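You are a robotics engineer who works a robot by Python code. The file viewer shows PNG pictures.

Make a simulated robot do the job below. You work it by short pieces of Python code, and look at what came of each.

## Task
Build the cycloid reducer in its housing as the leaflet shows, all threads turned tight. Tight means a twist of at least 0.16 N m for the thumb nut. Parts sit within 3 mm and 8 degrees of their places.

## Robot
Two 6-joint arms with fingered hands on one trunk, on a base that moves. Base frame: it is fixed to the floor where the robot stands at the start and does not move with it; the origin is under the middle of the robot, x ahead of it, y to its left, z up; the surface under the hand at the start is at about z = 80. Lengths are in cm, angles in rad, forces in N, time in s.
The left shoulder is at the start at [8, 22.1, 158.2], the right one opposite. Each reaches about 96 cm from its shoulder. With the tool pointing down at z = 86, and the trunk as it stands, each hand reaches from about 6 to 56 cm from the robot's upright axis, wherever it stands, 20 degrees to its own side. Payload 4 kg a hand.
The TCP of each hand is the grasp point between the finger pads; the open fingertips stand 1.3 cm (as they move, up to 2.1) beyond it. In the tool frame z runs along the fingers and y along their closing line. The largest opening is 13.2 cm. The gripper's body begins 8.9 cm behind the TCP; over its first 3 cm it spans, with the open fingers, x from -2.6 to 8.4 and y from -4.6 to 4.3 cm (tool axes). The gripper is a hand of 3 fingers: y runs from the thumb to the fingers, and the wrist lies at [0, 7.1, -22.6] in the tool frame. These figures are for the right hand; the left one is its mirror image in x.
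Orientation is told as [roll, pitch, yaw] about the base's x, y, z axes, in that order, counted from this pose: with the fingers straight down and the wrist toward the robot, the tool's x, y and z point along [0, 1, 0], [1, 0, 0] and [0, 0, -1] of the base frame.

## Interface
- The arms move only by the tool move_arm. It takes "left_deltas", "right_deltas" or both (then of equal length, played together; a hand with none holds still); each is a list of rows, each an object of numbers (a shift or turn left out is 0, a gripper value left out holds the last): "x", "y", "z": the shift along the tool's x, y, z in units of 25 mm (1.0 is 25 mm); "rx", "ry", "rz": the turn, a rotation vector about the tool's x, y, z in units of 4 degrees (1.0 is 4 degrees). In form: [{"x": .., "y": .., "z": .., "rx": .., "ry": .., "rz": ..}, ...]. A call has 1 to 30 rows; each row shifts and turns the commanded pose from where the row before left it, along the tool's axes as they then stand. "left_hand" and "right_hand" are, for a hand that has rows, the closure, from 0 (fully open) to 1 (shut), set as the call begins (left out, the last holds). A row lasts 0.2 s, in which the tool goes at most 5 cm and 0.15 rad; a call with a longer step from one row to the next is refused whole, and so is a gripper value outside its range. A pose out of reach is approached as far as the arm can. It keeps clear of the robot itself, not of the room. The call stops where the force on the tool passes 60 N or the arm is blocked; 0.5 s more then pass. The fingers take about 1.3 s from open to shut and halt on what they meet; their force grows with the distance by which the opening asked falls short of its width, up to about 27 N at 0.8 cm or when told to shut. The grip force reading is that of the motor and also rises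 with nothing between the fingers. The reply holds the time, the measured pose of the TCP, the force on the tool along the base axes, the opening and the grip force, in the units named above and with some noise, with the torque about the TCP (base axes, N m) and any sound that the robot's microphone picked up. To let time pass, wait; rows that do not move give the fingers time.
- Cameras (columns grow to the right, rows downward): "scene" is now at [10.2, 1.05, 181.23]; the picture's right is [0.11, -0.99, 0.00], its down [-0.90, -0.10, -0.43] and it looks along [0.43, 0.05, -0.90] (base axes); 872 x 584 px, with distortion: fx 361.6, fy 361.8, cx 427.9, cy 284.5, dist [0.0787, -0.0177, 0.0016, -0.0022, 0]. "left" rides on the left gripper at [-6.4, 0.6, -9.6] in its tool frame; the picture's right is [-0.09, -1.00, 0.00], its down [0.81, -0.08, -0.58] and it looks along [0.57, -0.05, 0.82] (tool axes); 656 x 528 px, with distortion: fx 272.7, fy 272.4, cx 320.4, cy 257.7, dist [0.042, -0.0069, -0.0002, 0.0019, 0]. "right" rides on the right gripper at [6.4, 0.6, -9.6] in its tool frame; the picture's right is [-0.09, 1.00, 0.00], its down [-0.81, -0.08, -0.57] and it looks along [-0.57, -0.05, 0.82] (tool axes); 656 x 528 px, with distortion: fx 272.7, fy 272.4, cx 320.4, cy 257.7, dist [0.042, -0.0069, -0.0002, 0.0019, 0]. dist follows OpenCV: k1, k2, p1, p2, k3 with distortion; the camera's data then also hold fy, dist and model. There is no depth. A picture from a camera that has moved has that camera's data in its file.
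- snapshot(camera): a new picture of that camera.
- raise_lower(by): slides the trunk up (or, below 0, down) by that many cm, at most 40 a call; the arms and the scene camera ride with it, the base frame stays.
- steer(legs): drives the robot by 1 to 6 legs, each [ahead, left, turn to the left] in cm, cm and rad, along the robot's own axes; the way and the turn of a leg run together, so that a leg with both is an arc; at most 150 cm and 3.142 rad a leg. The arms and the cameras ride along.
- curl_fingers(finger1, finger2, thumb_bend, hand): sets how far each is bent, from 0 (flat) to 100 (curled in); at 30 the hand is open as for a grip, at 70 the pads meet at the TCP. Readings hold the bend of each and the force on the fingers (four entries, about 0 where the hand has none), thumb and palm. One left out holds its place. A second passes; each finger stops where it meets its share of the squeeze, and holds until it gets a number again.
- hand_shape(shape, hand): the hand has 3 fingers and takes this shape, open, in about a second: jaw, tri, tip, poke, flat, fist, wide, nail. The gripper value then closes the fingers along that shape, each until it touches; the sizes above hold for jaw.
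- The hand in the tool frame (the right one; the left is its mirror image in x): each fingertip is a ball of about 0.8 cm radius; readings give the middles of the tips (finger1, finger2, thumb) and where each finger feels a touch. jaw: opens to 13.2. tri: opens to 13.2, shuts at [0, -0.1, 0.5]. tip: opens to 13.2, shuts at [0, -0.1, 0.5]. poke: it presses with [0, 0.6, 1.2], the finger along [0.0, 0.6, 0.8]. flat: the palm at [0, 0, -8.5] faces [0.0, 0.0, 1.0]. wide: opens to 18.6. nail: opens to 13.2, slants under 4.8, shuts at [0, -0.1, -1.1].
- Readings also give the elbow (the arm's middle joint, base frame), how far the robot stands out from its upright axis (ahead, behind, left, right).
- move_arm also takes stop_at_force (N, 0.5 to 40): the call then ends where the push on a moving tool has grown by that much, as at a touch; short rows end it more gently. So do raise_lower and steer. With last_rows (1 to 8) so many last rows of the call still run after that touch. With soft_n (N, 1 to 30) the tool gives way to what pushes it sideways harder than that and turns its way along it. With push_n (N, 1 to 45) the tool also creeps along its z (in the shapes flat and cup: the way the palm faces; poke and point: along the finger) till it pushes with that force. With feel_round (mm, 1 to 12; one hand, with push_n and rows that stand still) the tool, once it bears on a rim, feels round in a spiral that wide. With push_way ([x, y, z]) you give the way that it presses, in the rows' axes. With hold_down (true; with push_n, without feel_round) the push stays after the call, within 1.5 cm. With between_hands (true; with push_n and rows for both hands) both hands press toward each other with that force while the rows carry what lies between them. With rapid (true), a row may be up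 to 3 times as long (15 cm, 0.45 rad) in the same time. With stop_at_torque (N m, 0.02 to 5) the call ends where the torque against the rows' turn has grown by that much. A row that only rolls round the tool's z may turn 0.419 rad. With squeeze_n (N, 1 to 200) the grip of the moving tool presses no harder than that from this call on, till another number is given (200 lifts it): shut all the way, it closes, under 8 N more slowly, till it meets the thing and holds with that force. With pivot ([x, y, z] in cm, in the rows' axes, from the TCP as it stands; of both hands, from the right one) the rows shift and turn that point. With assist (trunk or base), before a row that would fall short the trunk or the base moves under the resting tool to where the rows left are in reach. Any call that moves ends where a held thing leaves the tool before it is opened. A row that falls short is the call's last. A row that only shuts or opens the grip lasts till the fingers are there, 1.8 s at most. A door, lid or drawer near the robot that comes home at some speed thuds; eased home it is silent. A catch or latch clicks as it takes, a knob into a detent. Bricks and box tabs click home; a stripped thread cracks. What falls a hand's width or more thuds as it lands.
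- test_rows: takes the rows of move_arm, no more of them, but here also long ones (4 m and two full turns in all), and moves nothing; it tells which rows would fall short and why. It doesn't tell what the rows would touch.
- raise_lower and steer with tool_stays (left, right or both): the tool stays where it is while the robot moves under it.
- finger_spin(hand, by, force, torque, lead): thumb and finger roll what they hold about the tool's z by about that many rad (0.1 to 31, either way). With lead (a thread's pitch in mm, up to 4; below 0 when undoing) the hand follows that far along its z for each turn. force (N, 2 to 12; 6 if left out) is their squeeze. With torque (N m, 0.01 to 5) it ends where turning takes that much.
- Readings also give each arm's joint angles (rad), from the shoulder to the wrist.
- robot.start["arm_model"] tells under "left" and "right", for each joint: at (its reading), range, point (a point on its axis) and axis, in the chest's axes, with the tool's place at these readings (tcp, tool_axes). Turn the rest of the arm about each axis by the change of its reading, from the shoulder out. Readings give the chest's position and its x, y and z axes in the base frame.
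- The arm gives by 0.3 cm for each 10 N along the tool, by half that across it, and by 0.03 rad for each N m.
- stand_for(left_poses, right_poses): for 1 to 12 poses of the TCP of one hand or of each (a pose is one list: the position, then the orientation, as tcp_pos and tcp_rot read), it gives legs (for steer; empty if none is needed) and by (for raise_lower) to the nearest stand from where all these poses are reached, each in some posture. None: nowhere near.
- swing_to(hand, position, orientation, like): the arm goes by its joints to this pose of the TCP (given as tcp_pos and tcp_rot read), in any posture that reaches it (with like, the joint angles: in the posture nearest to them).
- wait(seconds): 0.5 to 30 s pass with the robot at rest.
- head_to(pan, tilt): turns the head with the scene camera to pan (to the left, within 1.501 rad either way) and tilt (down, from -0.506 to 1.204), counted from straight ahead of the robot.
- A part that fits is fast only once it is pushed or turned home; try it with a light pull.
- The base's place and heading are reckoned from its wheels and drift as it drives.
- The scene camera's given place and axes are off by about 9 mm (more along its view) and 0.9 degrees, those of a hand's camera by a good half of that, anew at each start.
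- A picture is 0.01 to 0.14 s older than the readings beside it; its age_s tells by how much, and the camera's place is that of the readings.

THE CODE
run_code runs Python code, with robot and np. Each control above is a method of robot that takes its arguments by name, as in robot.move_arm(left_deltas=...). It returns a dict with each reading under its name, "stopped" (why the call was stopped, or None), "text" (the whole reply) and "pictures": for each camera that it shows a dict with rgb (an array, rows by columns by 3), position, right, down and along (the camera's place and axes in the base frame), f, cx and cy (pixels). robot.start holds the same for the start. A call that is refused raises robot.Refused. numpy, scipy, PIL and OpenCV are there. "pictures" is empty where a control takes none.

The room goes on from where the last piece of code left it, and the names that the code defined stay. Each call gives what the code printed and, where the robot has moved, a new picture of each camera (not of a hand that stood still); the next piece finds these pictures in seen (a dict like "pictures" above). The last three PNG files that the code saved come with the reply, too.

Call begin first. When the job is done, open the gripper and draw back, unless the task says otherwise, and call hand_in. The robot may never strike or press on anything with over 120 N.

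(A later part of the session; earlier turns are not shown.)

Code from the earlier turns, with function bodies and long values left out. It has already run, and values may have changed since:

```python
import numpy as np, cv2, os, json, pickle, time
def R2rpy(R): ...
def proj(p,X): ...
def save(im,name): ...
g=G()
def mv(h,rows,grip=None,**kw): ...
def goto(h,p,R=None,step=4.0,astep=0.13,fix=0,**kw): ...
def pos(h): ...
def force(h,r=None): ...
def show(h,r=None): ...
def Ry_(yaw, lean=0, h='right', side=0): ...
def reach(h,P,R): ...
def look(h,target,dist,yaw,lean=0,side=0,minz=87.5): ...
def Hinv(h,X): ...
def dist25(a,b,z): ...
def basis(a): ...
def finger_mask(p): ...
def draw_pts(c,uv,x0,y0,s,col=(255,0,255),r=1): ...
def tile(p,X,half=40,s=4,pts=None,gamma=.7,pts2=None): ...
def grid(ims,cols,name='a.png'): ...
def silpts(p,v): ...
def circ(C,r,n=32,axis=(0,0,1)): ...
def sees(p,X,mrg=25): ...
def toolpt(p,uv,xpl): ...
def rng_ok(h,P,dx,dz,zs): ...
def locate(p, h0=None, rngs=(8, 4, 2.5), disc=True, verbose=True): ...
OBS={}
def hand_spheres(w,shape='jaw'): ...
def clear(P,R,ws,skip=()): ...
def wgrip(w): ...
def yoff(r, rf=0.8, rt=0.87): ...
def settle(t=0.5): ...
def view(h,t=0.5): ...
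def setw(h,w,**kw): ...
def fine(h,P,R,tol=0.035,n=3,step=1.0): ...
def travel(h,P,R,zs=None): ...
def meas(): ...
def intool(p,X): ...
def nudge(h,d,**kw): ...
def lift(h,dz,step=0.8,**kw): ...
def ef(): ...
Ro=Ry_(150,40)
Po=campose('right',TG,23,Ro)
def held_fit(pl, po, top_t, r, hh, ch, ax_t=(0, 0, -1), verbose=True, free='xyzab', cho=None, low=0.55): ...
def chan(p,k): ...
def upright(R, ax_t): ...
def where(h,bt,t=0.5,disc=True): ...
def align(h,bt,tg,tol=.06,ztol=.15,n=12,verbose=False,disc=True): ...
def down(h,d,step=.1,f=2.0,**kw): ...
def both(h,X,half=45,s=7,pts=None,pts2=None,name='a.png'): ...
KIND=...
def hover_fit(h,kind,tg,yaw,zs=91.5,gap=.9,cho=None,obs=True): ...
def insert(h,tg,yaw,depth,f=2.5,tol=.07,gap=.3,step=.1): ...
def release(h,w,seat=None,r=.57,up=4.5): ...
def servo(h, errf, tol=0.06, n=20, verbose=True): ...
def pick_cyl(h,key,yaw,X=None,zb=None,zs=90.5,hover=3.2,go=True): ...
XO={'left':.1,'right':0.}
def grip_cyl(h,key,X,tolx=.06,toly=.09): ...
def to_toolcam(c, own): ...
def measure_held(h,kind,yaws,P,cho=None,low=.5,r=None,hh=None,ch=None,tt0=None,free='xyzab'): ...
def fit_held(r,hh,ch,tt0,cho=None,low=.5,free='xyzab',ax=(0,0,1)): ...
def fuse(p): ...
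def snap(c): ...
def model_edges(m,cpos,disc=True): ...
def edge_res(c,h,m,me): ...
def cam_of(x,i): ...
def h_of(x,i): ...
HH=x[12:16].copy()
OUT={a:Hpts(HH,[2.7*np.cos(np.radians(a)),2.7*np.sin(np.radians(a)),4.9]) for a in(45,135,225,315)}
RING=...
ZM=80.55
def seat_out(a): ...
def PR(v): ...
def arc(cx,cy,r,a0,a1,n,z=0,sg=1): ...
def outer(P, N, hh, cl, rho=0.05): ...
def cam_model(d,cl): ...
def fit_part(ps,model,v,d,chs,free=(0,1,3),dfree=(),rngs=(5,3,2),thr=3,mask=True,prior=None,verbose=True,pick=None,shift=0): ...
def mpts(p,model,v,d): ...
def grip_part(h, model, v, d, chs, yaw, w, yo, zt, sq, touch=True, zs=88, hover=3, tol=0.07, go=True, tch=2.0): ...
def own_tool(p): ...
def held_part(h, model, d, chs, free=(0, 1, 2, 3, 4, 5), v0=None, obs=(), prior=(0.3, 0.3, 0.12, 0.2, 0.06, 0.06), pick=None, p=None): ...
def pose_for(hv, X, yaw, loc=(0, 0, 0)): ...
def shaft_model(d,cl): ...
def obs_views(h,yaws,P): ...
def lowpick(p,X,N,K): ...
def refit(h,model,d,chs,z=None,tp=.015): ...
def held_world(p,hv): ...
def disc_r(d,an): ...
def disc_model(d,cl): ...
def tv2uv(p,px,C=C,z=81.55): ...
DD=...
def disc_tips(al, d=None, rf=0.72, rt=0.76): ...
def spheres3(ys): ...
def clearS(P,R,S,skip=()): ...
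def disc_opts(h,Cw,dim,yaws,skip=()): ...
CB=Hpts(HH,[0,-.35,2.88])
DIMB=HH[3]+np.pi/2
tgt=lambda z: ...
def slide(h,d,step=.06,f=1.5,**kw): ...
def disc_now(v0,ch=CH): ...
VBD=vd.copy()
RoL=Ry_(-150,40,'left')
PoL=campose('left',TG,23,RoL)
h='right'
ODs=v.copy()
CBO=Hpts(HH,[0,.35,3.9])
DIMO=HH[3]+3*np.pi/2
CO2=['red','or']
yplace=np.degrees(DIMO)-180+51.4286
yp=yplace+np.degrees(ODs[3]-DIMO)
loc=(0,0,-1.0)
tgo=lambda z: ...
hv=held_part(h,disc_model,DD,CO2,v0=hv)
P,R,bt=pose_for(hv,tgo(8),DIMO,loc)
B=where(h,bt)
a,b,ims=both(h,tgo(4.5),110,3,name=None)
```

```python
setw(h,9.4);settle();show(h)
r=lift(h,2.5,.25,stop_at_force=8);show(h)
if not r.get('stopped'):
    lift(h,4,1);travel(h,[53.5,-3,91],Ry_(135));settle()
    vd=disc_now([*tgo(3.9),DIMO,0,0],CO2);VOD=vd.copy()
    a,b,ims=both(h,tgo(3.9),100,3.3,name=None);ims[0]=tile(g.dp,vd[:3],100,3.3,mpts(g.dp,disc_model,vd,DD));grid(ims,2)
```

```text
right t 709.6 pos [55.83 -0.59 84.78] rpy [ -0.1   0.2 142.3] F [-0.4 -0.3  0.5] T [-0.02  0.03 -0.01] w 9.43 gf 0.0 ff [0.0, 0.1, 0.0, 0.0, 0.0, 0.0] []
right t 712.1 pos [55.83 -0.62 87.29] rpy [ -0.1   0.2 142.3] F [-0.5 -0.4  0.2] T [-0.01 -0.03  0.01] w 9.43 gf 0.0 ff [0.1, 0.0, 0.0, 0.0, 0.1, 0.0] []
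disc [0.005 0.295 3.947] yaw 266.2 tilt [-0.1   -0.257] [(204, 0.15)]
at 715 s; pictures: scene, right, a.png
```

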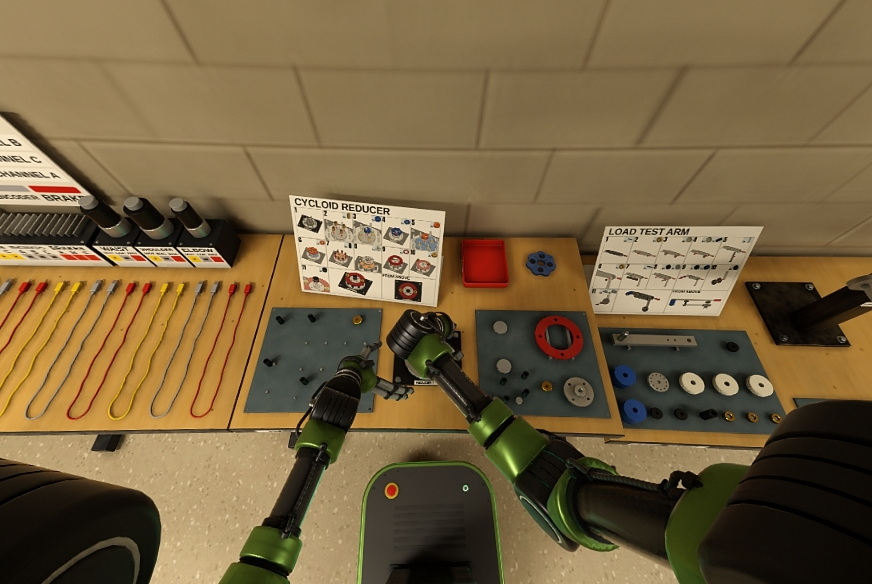

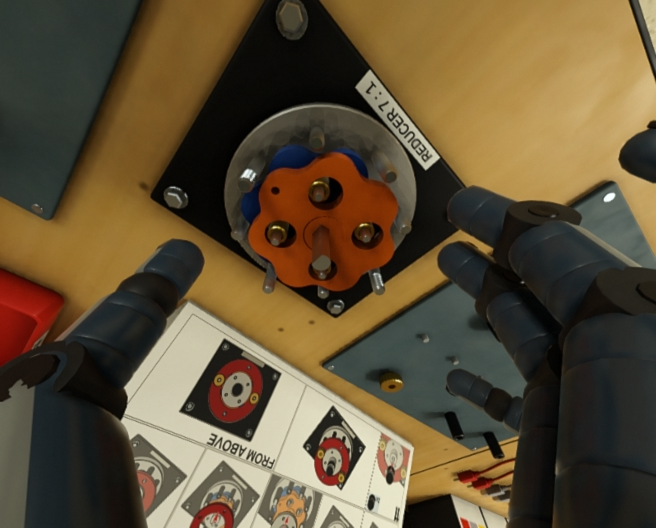

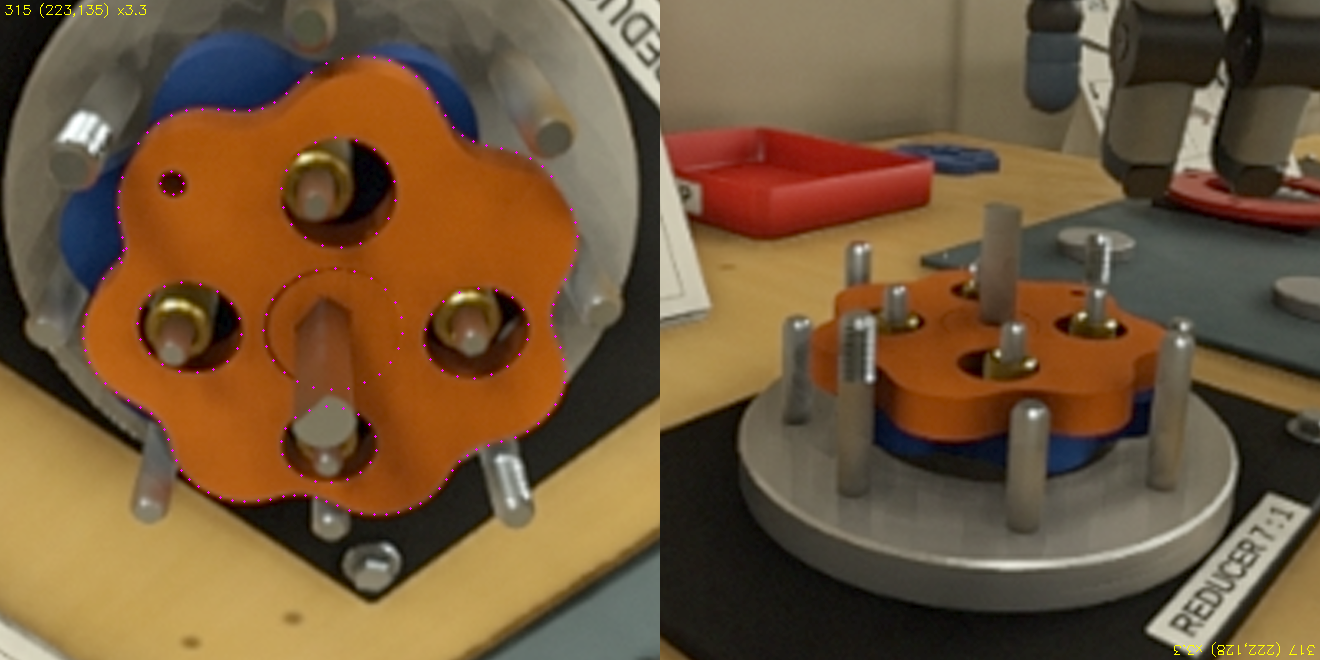

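```python
def gaps(v):
    an=np.arange(1440)*np.pi/720;r=disc_r(DD,an);O=np.c_[r*np.cos(an+v[3]),r*np.sin(an+v[3])]+v[:2]
    return np.array([np.linalg.norm(O-RING[a][:2],axis=1).min() for a in range(0,360,45)])
def blue_now(ps,vo):
    def pick(p,X,N,K):
        uv=proj(p,X);e=proj(p,X+N*.25);i=proj(p,X-N*.15);im=p['rgb'].astype(float);f=lambda q:im[q[:,1].round().astype(int).clip(0,527),q[:,0].round().astype(int).clip(0,655)]
        co,ci=f(e),f(i);return (K==0)&(ci[:,2]>1.6*ci[:,0])&(co[:,2]<1.3*co[:,0])&(co[:,0]<1.6*co[:,1])
    v,_=fit_part(ps,disc_model,VBD,DD,['blue',None],(0,1,3),rngs=(4,3,2),pick=pick,thr=2);print('blue',Hinv(HH,v[:3]),'yaw %.1f'%np.degrees(v[3]-HH[3]));return v
ps=[g.dp]
for yaw,lean,d in[(150,-28,19),(185,0,20),(100,0,20)]:
    q=look(h,HH[:3]+[0,0,3.5],d,yaw,lean,minz=88)
    if q: ps.append(locate(q,rngs=(4,3,2),verbose=False))
VOD,_=fit_part(ps,disc_model,VOD,DD,CO2,(0,1,2,3),rngs=(3,2));print(Hinv(HH,VOD[:3]),np.degrees(VOD[3]-HH[3]))
VBD=blue_now(ps,VOD)
print('nominal blue',gaps(np.r_[CB,DIMB]));print('blue        ',gaps(VBD));print('nominal or  ',gaps(np.r_[CBO,DIMO]));print('orange      ',gaps(VOD))
grid([tile(q,VOD[:3],110,2.2,mpts(q,disc_model,VBD,DD)[:112]) for q in ps[1:]],3)
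```

```text
pos [55.327 -1.06  84.861] yaw 263.4 tilt [-0.1   -0.257] {} [(203, 0.18), (207, 0.18), (203, 0.2), (202, 0.22)]
[-0.01   0.287  3.975] 266.2432988597317
pos [55.423 -1.687 83.78 ] yaw 87.1 tilt [-0.012  0.05 ] {} [(28, 0.15), (29, 0.19), (32, 0.38), (25, 0.45)]
blue [ 0.118 -0.335  2.894] yaw 89.9
nominal blue [0.794 0.793 0.792 0.793 0.794 0.773 0.779 0.773]
blue         [0.687 0.726 0.78  0.837 0.888 0.887 0.767 0.669]
nominal or   [0.794 0.773 0.779 0.773 0.794 0.793 0.792 0.793]
orange       [0.65  0.656 0.729 0.912 0.898 0.828 0.747 0.682]
at 723 s; pictures: scene, right, a.png
```

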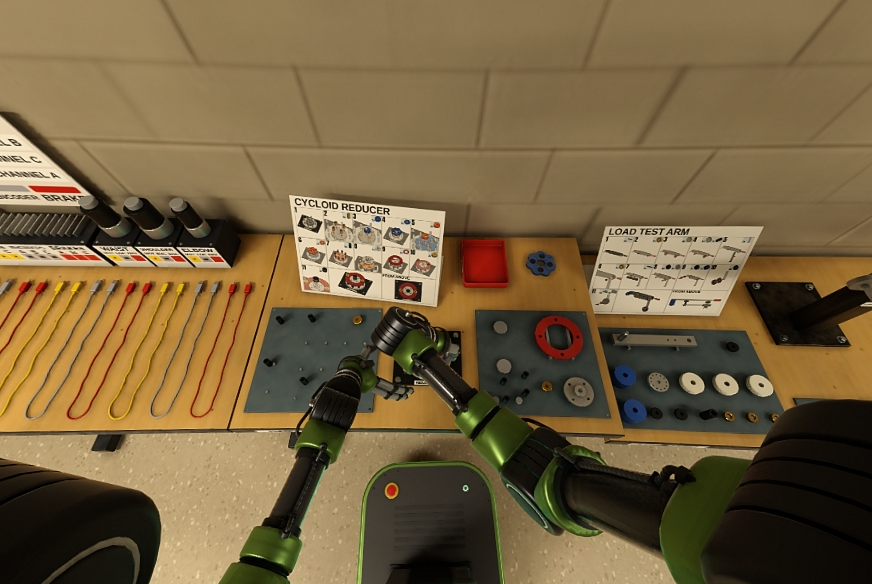

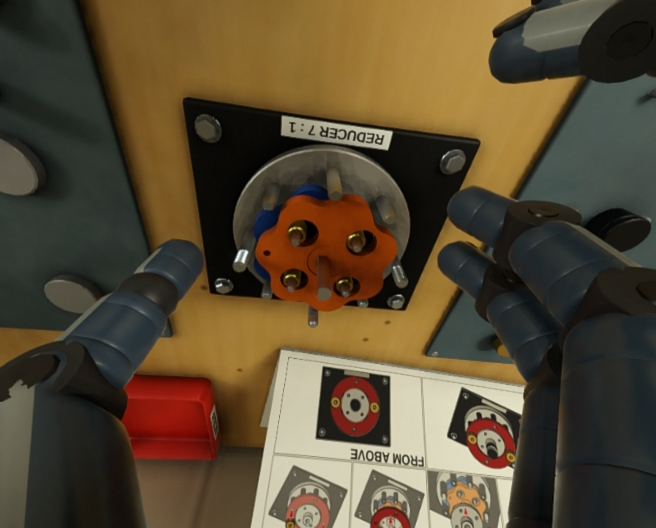

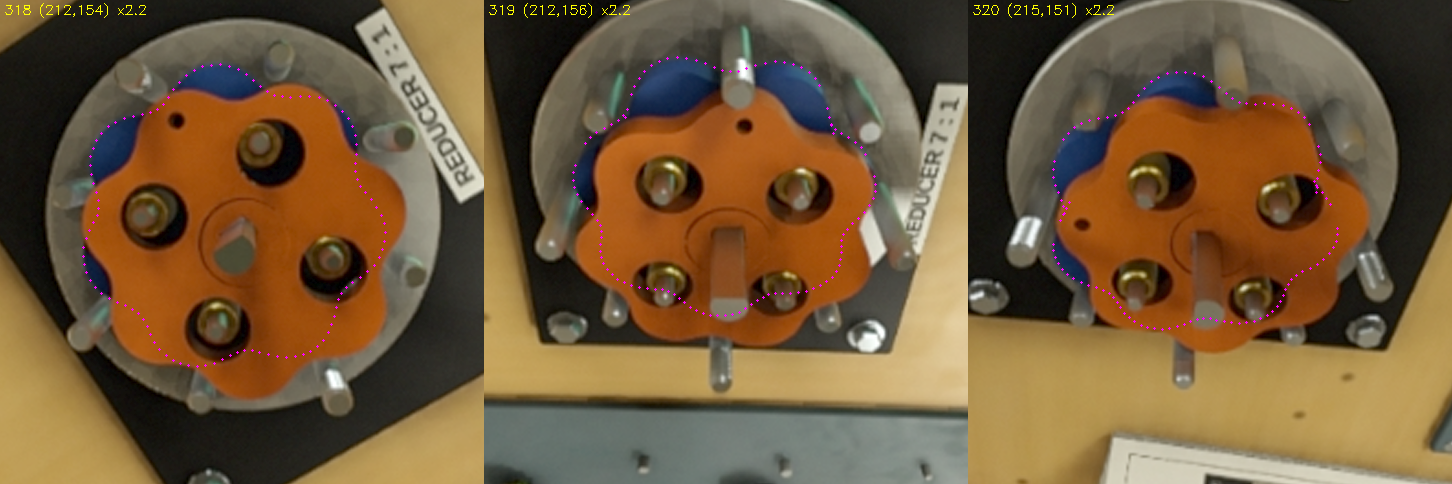

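```python
import inspect
show('right');show('left')
ps=snap('scene');a=locate(snap('right'),rngs=(5,3,2));b=locate(snap('left'),rngs=(5,3,2))
save(ps['rgb'],'a.png')
C=HH[:3]+[0,0,3.9]
grid([tile(a,C,130,3),tile(b,C,130,3)[::-1,::-1]],2,'b.png')
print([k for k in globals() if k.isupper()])
print(CO2,VBD,DD,KIND,XO)
```

```text
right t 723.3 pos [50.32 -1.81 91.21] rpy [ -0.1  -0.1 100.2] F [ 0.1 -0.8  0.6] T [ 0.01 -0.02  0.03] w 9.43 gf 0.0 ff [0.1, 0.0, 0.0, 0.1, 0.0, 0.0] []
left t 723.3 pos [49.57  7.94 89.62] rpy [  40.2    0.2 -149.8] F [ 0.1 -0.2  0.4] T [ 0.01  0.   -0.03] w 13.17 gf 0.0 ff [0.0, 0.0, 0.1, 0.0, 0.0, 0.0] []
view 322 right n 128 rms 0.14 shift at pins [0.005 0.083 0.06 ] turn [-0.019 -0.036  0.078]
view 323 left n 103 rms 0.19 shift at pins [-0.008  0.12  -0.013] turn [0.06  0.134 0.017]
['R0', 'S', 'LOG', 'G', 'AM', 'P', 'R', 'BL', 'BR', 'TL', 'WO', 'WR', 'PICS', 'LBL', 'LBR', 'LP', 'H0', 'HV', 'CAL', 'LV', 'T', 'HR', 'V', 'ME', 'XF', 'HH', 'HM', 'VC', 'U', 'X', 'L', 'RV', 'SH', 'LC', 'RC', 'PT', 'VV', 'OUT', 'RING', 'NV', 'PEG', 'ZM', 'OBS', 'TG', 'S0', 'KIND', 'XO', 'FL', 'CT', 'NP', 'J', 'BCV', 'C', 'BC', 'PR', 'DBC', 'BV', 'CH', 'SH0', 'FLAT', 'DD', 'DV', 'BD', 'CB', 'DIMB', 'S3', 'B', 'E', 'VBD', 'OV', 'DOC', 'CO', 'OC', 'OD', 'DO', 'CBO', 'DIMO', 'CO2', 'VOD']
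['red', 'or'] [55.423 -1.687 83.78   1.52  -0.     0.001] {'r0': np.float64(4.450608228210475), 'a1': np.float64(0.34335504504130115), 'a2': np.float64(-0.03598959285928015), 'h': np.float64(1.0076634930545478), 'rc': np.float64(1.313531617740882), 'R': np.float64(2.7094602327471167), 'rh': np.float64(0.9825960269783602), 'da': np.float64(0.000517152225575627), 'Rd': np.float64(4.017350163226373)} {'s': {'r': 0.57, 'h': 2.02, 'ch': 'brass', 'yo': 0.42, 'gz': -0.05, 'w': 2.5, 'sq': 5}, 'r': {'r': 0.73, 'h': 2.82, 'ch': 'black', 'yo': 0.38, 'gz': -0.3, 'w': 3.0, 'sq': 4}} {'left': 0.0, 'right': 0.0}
at 723 s; pictures: a.png, b.png
```

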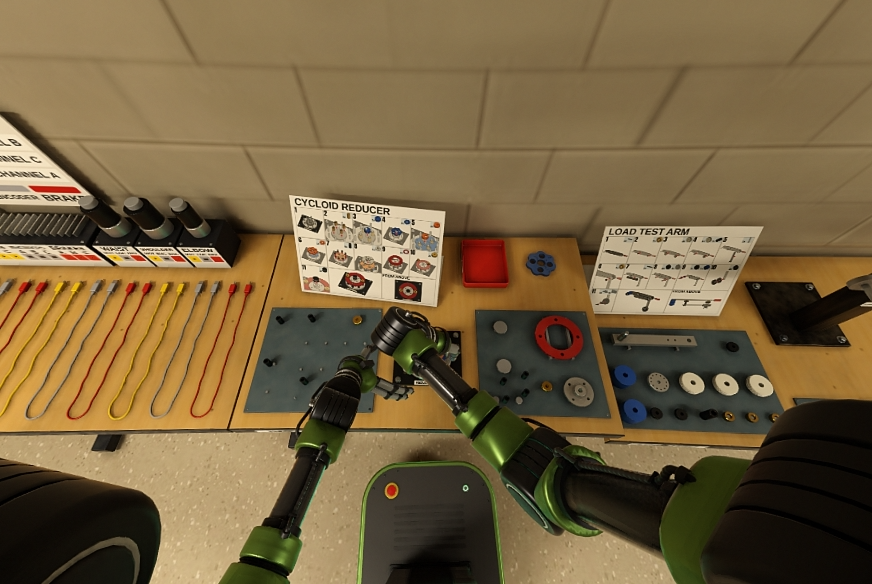

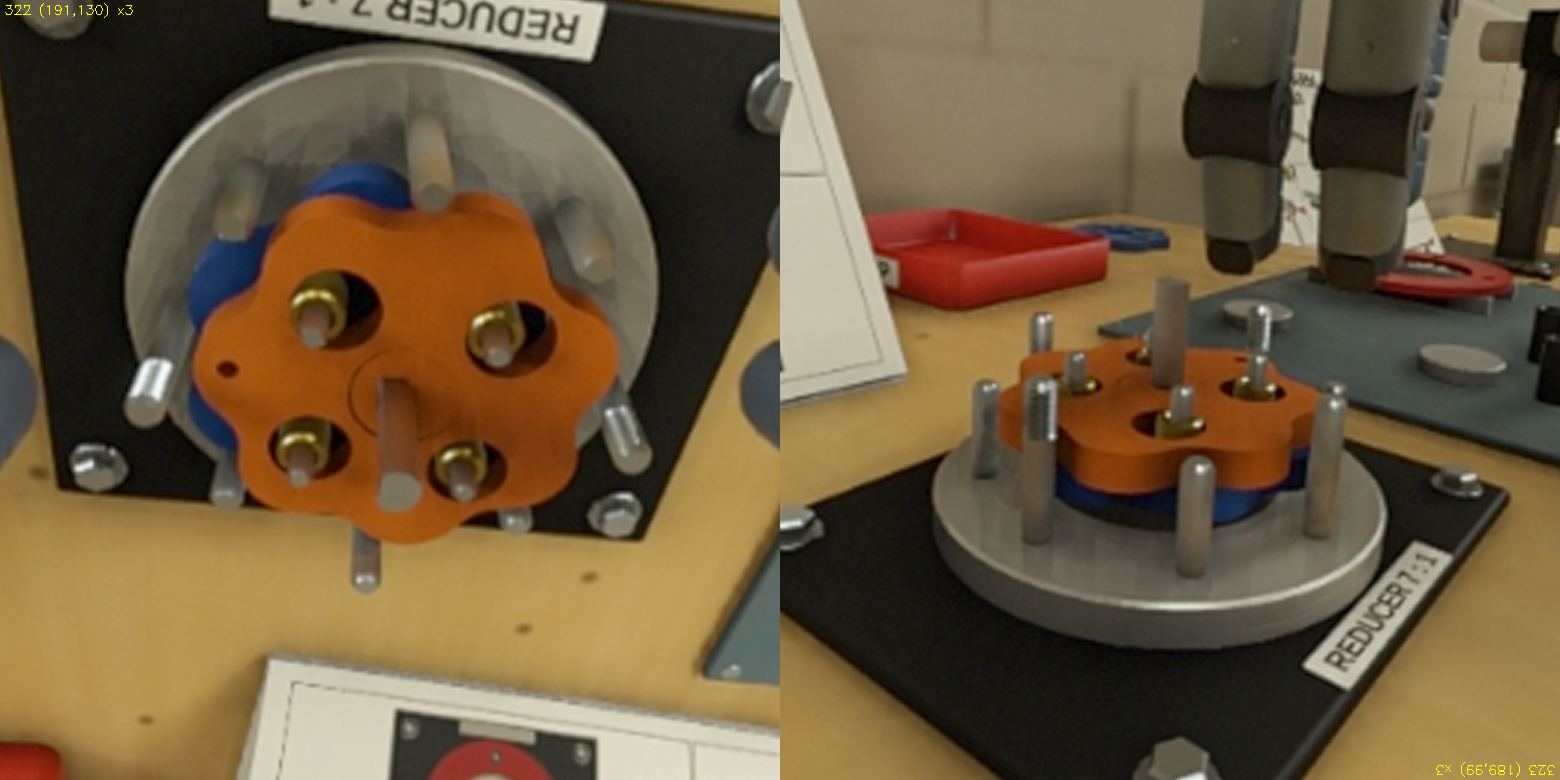

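```python
OBS['ped1']=(42.7,-18.5,81.4,.85);OBS['ped2']=(42.5,-24.7,81.4,.85);OBS['ped3']=(51.7,-22,81.4,2.0)
K=KIND['r']
for key in ['r1','r2','r3','r4','r5','r6','r7','r8']:
    hh='left' if key<'r5' else 'right';s=-1 if hh=='left' else 1;out=[]
    X=np.array([*OBS[key][:2],ZM+K['h']])
    for y in range(50,181,15):
        R=Ry_(s*y,0,hh);P=X+[0,0,K['gz']]-R[:,1]*K['yo']
        out.append((s*y,clear(P,R,[.5,1.5,K['w']],[key])[0],round(min(reach(hh,P,R),reach(hh,P+[0,0,7],R)),2)))
    print(key,out)
for a in range(0,360,45):
    for hh,s in(('left',-1),('right',1)):
        out=[]
        for y in range(90,196,15):
            R=Ry_(s*y,0,hh);P=np.r_[RING[a][:2],HH[2]+3.96+1.55]-R[:,1]*K['yo']
            out.append((s*y,clear(P,R,[.7,K['w']],['p%d'%a])[0]))
        print(a,hh,out)
print(RING)
```

```text
r1 [(-50, 1.53, 0.14), (-65, 2.12, 0.28), (-80, 2.14, 0.44), (-95, 2.25, 0.61), (-110, 2.39, 0.79), (-125, 2.2, 0.83), (-140, 1.86, 0.49), (-155, 1.51, 0.08), (-170, 1.37, -1)]
r2 [(-50, -0.07, 0.3), (-65, -0.07, 0.45), (-80, 0.01, 0.61), (-95, 0.23, 0.78), (-110, 0.29, 0.87), (-125, 0.05, 0.55), (-140, -0.06, 0.17), (-155, -0.07, -1), (-170, -0.07, -1)]
r3 [(-50, 4.19, -1), (-65, 3.89, -1), (-80, 3.94, -1), (-95, 4.03, 0.27), (-110, 3.86, 0.54), (-125, 4.06, 0.65), (-140, 4.58, 0.39), (-155, 5.32, -1), (-170, 5.96, -1)]
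r4 [(-50, 4.97, -1), (-65, 4.2, -1), (-80, 3.72, -1), (-95, 3.65, 0.53), (-110, 4.02, 0.68), (-125, 4.72, 0.78), (-140, 5.58, 0.6), (-155, 5.52, 0.22), (-170, 5.45, -1)]
r5 [(50, 0.65, 0.04), (65, 0.54, 0.17), (80, 0.42, 0.32), (95, 0.37, 0.49), (110, 0.37, 0.67), (125, 0.39, 0.72), (140, 0.48, 0.69), (155, 0.28, 0.39), (170, -0.12, -1)]
r6 [(50, 0.37, -1), (65, 0.37, 0.07), (80, 0.37, 0.2), (95, 0.41, 0.35), (110, 0.37, 0.52), (125, 0.37, 0.71), (140, 0.37, 0.68), (155, 0.42, 0.66), (170, 0.05, 0.31)]
r7 [(50, 1.31, 0.05), (65, 1.24, 0.18), (80, 1.29, 0.33), (95, 1.17, 0.5), (110, 1.26, 0.67), (125, 0.69, 0.81), (140, 0.21, 0.73), (155, 0.12, 0.36), (170, 0.51, -1)]
r8 [(50, 0.44, -1), (65, 0.61, 0.08), (80, 0.74, 0.21), (95, 0.94, 0.37), (110, 1.1, 0.54), (125, 0.66, 0.72), (140, 0.41, 0.76), (155, 0.13, 0.65), (170, 0.28, 0.26)]
0 left [(-90, 0.82), (-105, 0.64), (-120, 0.35), (-135, 0.42), (-150, 0.46), (-165, 0.18), (-180, 0.32), (-195, 0.26)]
0 right [(90, 0.93), (105, 0.5), (120, 0.32), (135, 0.54), (150, 0.28), (165, 0.26), (180, 0.32), (195, 0.18)]
45 left [(-90, -0.36), (-105, -0.69), (-120, -0.42), (-135, 0.14), (-150, -0.21), (-165, -0.68), (-180, -0.56), (-195, -0.02)]
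45 right [(90, 0.39), (105, -0.04), (120, 0.07), (135, 0.1), (150, 0.12), (165, -0.02), (180, -0.56), (195, -0.68)]
90 left [(-90, 0.32), (-105, 0.26), (-120, 0.28), (-135, 0.54), (-150, 0.32), (-165, 0.5), (-180, 0.93), (-195, 0.6)]
90 right [(90, 0.03), (105, 0.12), (120, -0.08), (135, 0.31), (150, 0.53), (165, 0.6), (180, 0.93), (195, 0.5)]
135 left [(-90, -0.56), (-105, -0.02), (-120, 0.12), (-135, 0.38), (-150, -0.09), (-165, -0.22), (-180, 0.28), (-195, 0.31)]
135 right [(90, 0.57), (105, 0.15), (120, -0.46), (135, -0.66), (150, -0.24), (165, 0.31), (180, 0.28), (195, -0.22)]
180 left [(-90, 0.93), (-105, 0.6), (-120, 0.53), (-135, 0.31), (-150, -0.08), (-165, 0.12), (-180, 0.03), (-195, 0.28)]
180 right [(90, 0.82), (105, 0.53), (120, 0.6), (135, 0.11), (150, -0.07), (165, 0.28), (180, 0.03), (195, 0.12)]
225 left [(-90, 0.39), (-105, 0.31), (-120, -0.24), (-135, -0.66), (-150, -0.46), (-165, 0.15), (-180, 0.55), (-195, -0.09)]
225 right [(90, -0.36), (105, 0.03), (120, 0.2), (135, 0.28), (150, -0.22), (165, -0.09), (180, 0.55), (195, 0.15)]
270 left [(-90, 0.03), (-105, 0.28), (-120, -0.07), (-135, 0.11), (-150, 0.6), (-165, 0.53), (-180, 0.82), (-195, 0.64)]
270 right [(90, 0.32), (105, 0.18), (120, 0.46), (135, 0.42), (150, 0.35), (165, 0.64), (180, 0.82), (195, 0.53)]
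315 left [(-90, 0.57), (-105, 0.07), (-120, -0.04), (-135, 0.06), (-150, 0.2), (-165, 0.03), (-180, -0.36), (-195, -0.69)]
315 right [(90, -0.56), (105, -0.68), (120, -0.21), (135, 0.14), (150, -0.42), (165, -0.69), (180, -0.36), (195, 0.03)]
{0: array([60.516, -1.602, 85.856]), 45: array([59.175,  2.145, 84.876]), 90: array([55.577,  3.846, 86.336]), 135: array([51.83 ,  2.505, 84.876]), 180: array([50.129, -1.093, 85.856]), 225: array([51.47 , -4.84 , 84.876]), 270: array([55.068, -6.541, 86.336]), 315: array([58.815, -5.2  , 84.876])}
at 723 s; pictures: none, as the robot has not moved
```

```python
def to_obs(hh):
    if hh=='right':
        setw('right',13.2);travel('right',[46,-17,93],Ry_(148,30),max(93,pos('right')[2]));goto('right',Po,Ro,step=2)
    else:
        setw('left',13.2);travel('left',[51,10,93],Ry_(-145,15,'left'),max(93,pos('left')[2]));goto('left',PoL,RoL,step=2)
def from_obs(hh):
    if hh=='right': goto('right',[46,-17,93],Ry_(148,30),step=2)
    else: goto('left',[51,10,93],Ry_(-145,15,'left'),step=2)
print(Po,np.degrees(R2rpy(Ro)),PoL,np.degrees(R2rpy(RoL)))
to_obs('right');from_obs('left');h='left'
pick_cyl(h,'r1',-110)
```

```text
[ 49.381 -10.778  89.724] [-40.   0. 150.] [49.381  7.888 89.724] [  40.    0. -150.]
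clear (2.37, 'peg0')
top [49.636 31.6   83.37 ] r 0.730 h 2.82 zb 80.55 tilt [0. 0.] [(58, 0.31)]
centred [-0.017  0.341 -0.397] 2 px [313.814 250.643]
left t 741.8 pos [49.76 31.97 82.96] rpy [   0.2   -0.5 -110.1] F [0.1 0.4 0.7] T [-0.   -0.02  0.  ] w 0.74 gf 3.4 ff [1.9, 1.0, 0.1, 0.0, 2.7, 0.1] []
[[-1.16, 1.22, 0.49], [1.18, 1.07, 0.47], [-0.03, -1.05, 0.33]] [[-0.68, 0.82, 0.51], [0.64, 0.7, 0.55], [0.06, -0.41, 0.46]]
left t 743.6 pos [49.61 32.01 86.31] rpy [   0.2   -0.5 -110. ] F [-0.2 -0.8  0.1] T [-0.01 -0.03  0.  ] w 0.71 gf 3.8 ff [2.2, 1.3, 0.0, 0.1, 3.0, 0.1] []
at 744 s; pictures: scene, right, left, a.png
```

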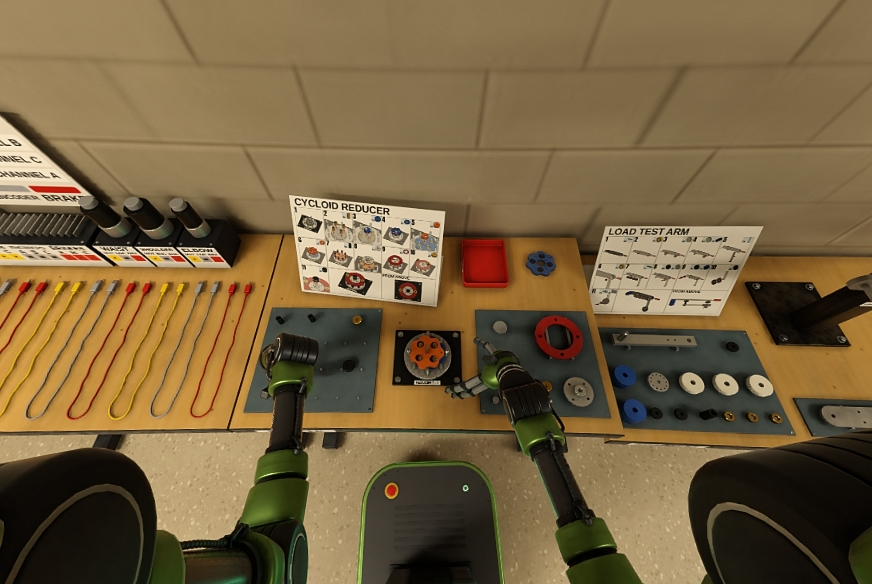

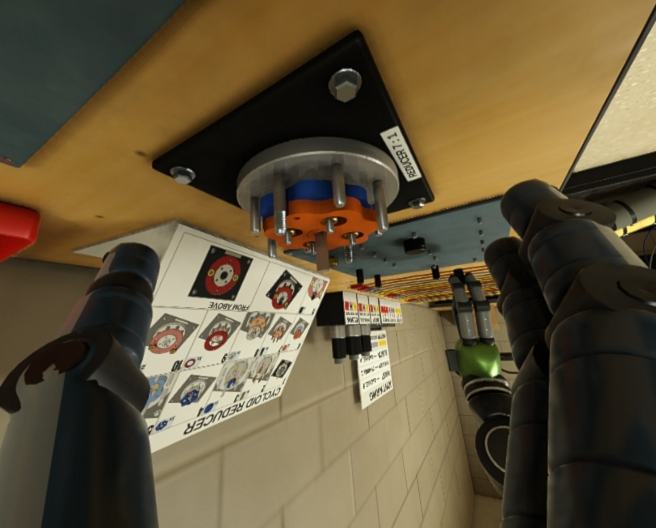

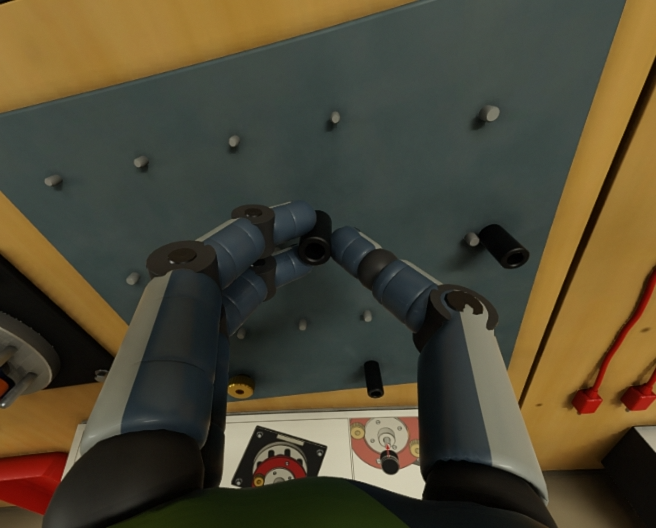

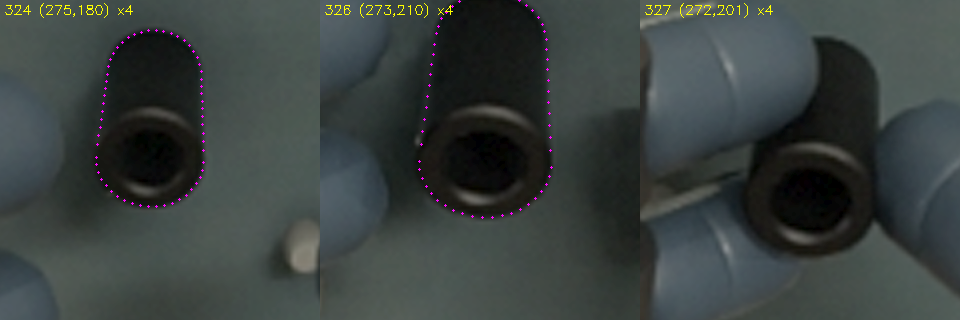

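```python
tt,bt=measure_held(h,'r',(-120,-155,-188),[53,-1,94.0]);show(h)
```

```text
top [ 0.026 -0.306  0.521] r 0.730 h 2.82 zb -2.30 tilt [ 1.411 -1.087] [(21, 0.2), (22, 0.15), (22, 0.16), (21, 0.23)]
  tool: top [ 0.026  0.306 -0.521] bottom [-0.043  0.253  2.298] tilt [-1.41  -1.087]
left t 752.5 pos [53.18 -1.12 94.12] rpy [  0.2   0.6 171.9] F [-0.8  0.7  0.1] T [ 0.03 -0.    0.  ] w 0.75 gf 3.8 ff [2.5, 1.5, 0.1, 0.0, 3.1, 0.0] []
at 753 s; pictures: scene, left, a.png
```

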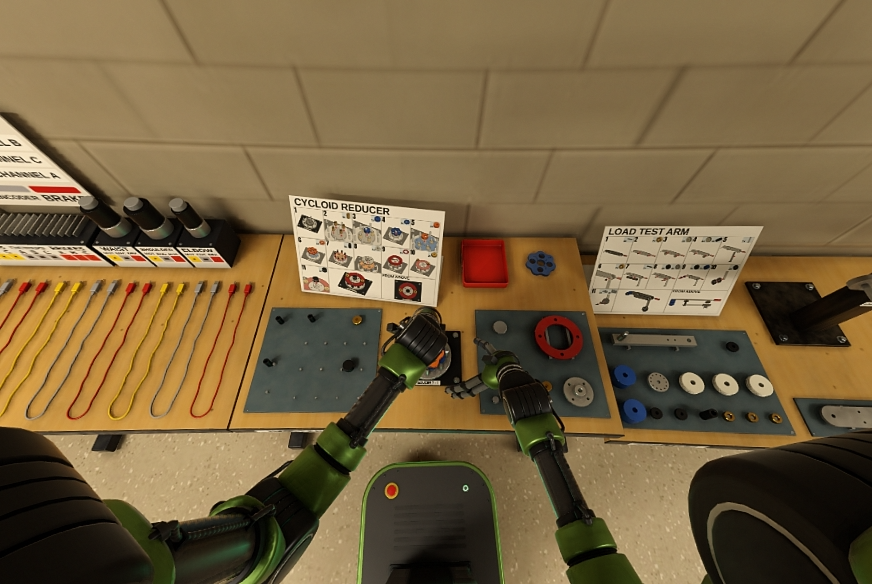

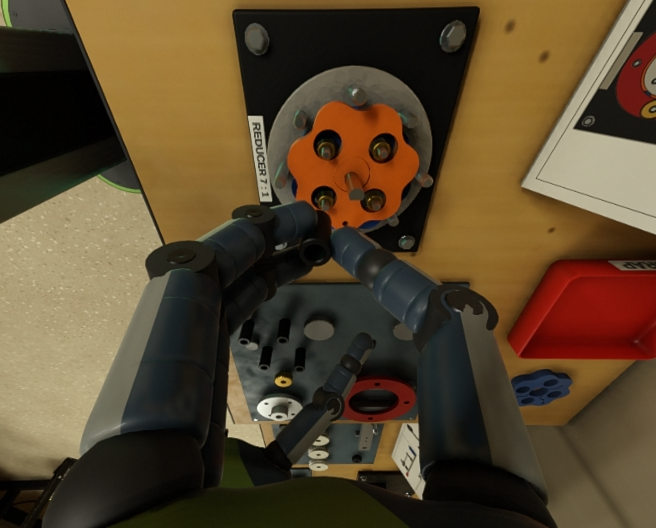

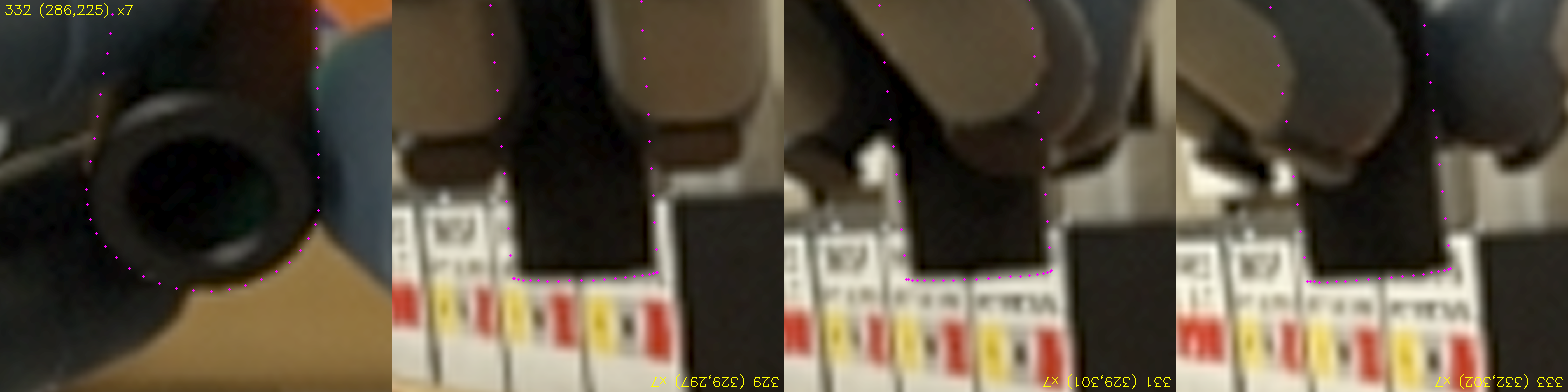

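```python
def put_roller(h,a,yaw,depth,tol=.05):
    tg=RING[a];R=upright(Ry_(yaw,0,h),g.bt-g.tt)
    travel(h,tg+[0,0,3.3]-R@g.bt,R);goto(h,tg+[0,0,.8]-R@g.bt,R,step=.8,stop_at_force=3);g.ims=[]
    return insert(h,tg,yaw,depth,tol=tol)
print(put_roller(h,135,-135,.8))
```

```text
aligned [ 0.043 -0.019  0.   ] edges 89 rms 0.08
at [-0.018 -0.002 -0.779] F [-0.221  0.034  0.5  ] [-0.499  0.575 -1.4  ]
depth 0.78 side [0.034 0.005] F [-0.202 -1.01  -0.2  ]
0.7758922578556593
at 763 s; pictures: scene, left, a.png
```

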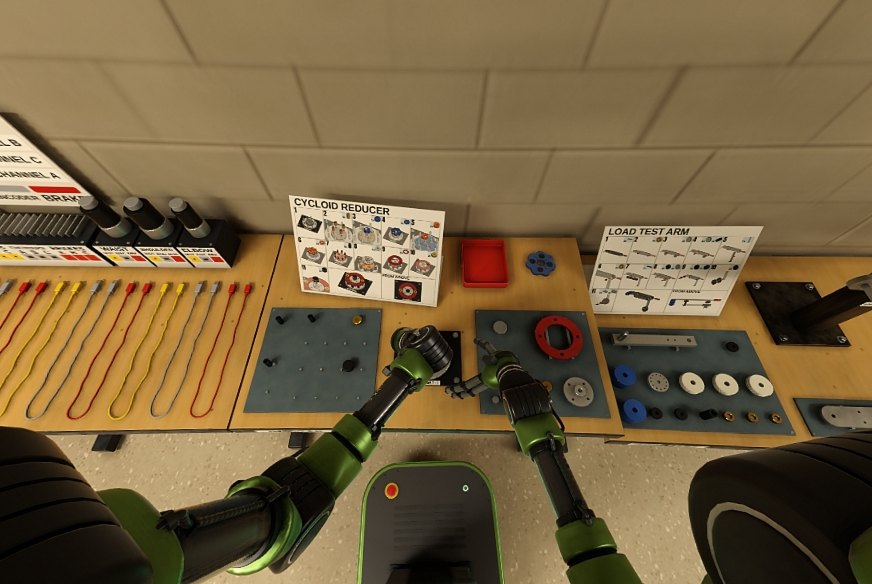

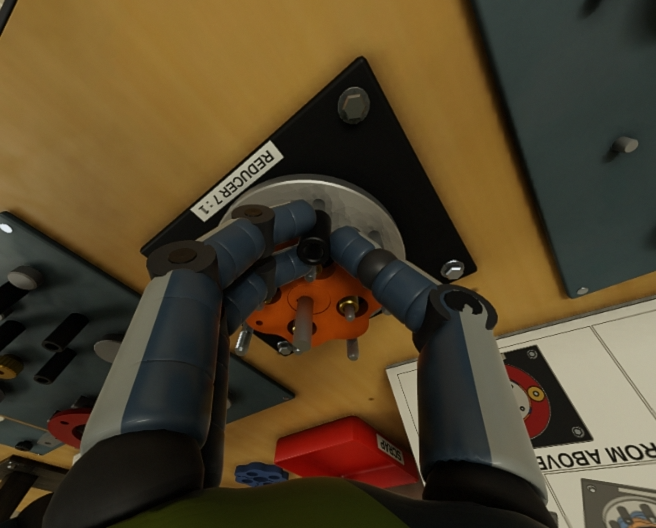

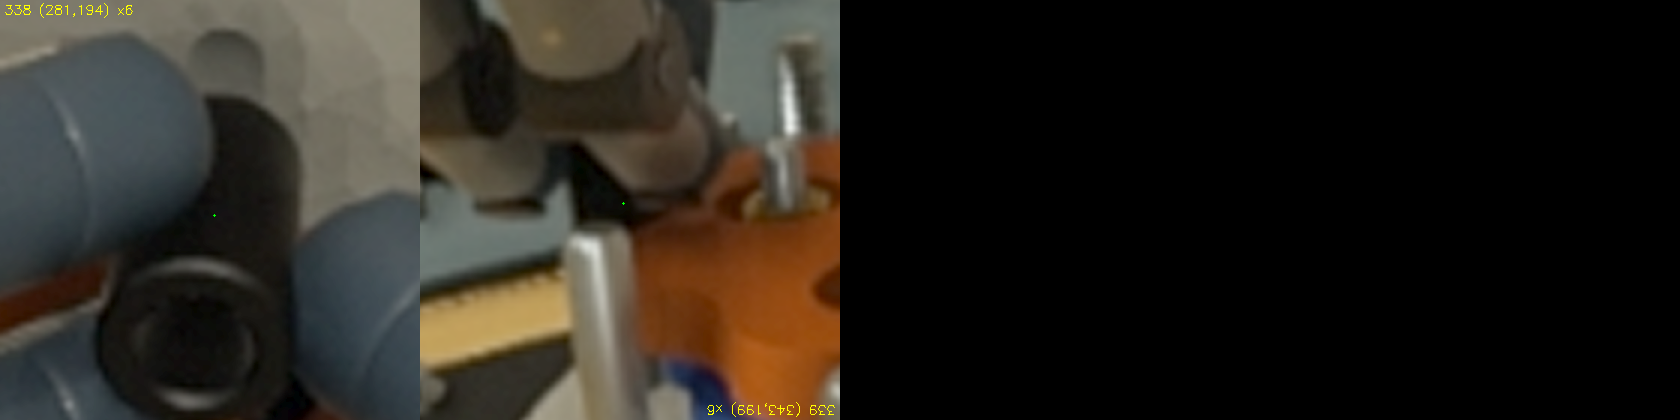

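```python
def let_go(h,a,w=2.1):
    setw(h,w);r=settle();show(h)
    if max(r[h+'_finger forces'][:5])>.6: raise Exception('a finger still bears on something')
    lift(h,4.5,1.0);seat=np.r_[RING[a][:2],HH[2]+4.02]
    a_,b_,ims=both(h,seat,45,5,pts=circ(seat,.72),name=None);g.ims+=ims;grid([cv2.resize(i,(420,420)) for i in g.ims],4)
    OBS['R%d'%a]=(*RING[a][:2],HH[2]+4.02,.73)
let_go(h,135)
```

```text
left t 765.0 pos [52.04  2.69 86.44] rpy [   1.4   -1.2 -135.1] F [-1.9 -0.6  0.3] T [ 0.02 -0.   -0.02] w 2.07 gf 0.1 ff [0.0, 0.0, 0.0, 0.0, 0.1, 0.0] []
at 766 s; pictures: scene, left, a.png
```

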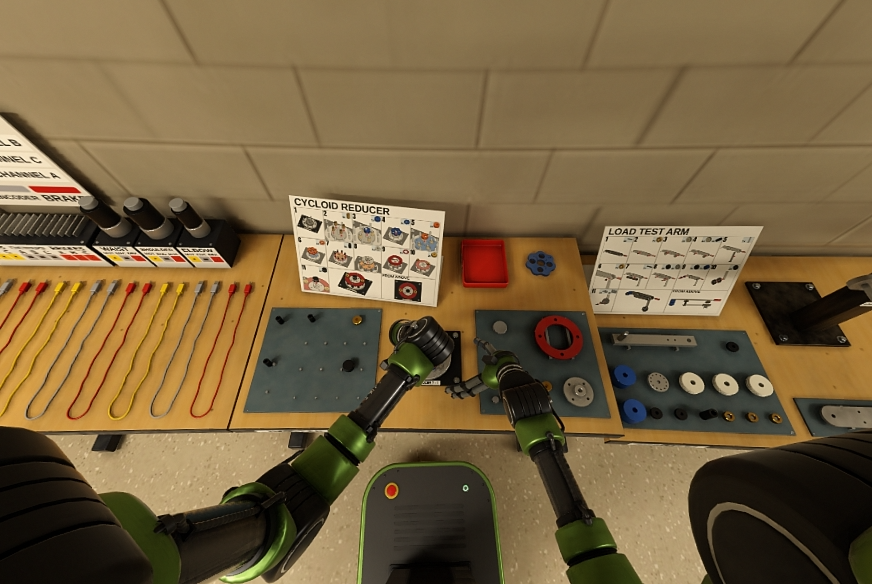

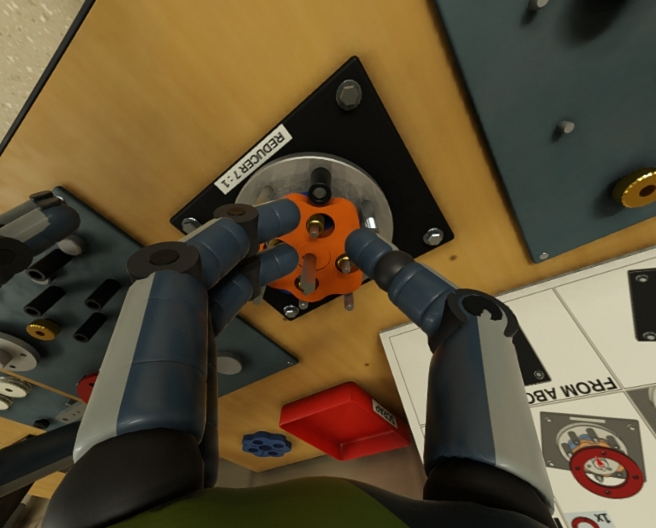

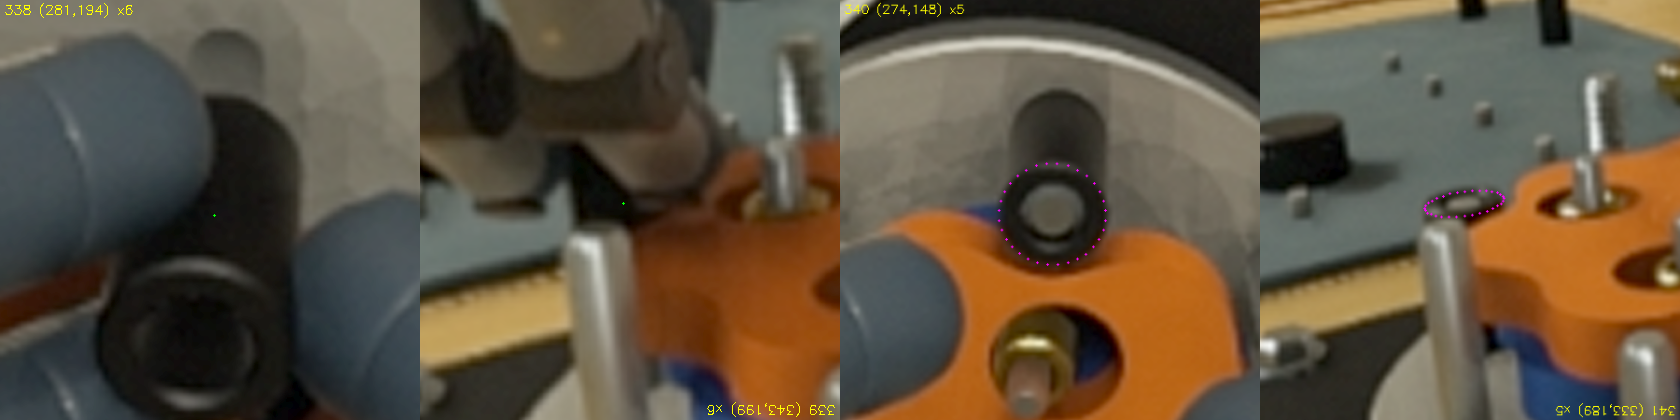

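```python
KIND['r']['gz']=-.15;KIND['r']['yo']=.33
pick_cyl(h,'r4',-115);i1=list(g.ims);grid(i1,len(i1),'b.png')
tt,bt=measure_held(h,'r',(-120,-155,-188),[53,-1,94.0]);show(h)
```

```text
clear (4.32, 'r3')
top [67.802 32.185 83.37 ] r 0.730 h 2.82 zb 80.55 tilt [0. 0.] [(60, 0.24)]
centred [ 0.023  0.347 -0.116] 2 px [313.75  247.886]
left t 777.1 pos [67.98 32.52 83.29] rpy [  -0.1   -0.2 -115.3] F [-0.4  0.9  0.4] T [0.01 0.   0.02] w 0.54 gf 3.9 ff [2.4, 1.2, 0.1, 0.0, 3.3, 0.1] []
[[-1.22, 1.12, 0.48], [1.25, 1.15, 0.52], [-0.01, -1.11, 0.4]] [[-0.73, 0.67, 0.56], [0.58, 0.69, 0.42], [0.04, -0.52, 0.45]]
left t 778.9 pos [67.92 32.52 86.44] rpy [  -0.1   -0.2 -115.3] F [-1.   0.8  0.2] T [-0.01 -0.    0.  ] w 0.63 gf 4.0 ff [2.5, 1.5, 0.1, 0.0, 3.7, 0.0] []
top [-0.009 -0.245  0.362] r 0.730 h 2.82 zb -2.46 tilt [-0.23   0.066] [(22, 0.26), (21, 0.42), (22, 0.27), (21, 0.16)]
  tool: top [-0.009  0.245 -0.362] bottom [0.002 0.249 2.458] tilt [0.23  0.066]
left t 789.0 pos [52.95 -1.05 93.85] rpy [ -0.2  -0.5 171.8] F [ 0.1 -0.3  0.7] T [-0.02 -0.01 -0.01] w 0.56 gf 4.5 ff [3.0, 1.9, 0.1, 0.1, 3.7, 0.0] []
at 789 s; pictures: scene, left, b.png, a.png
```

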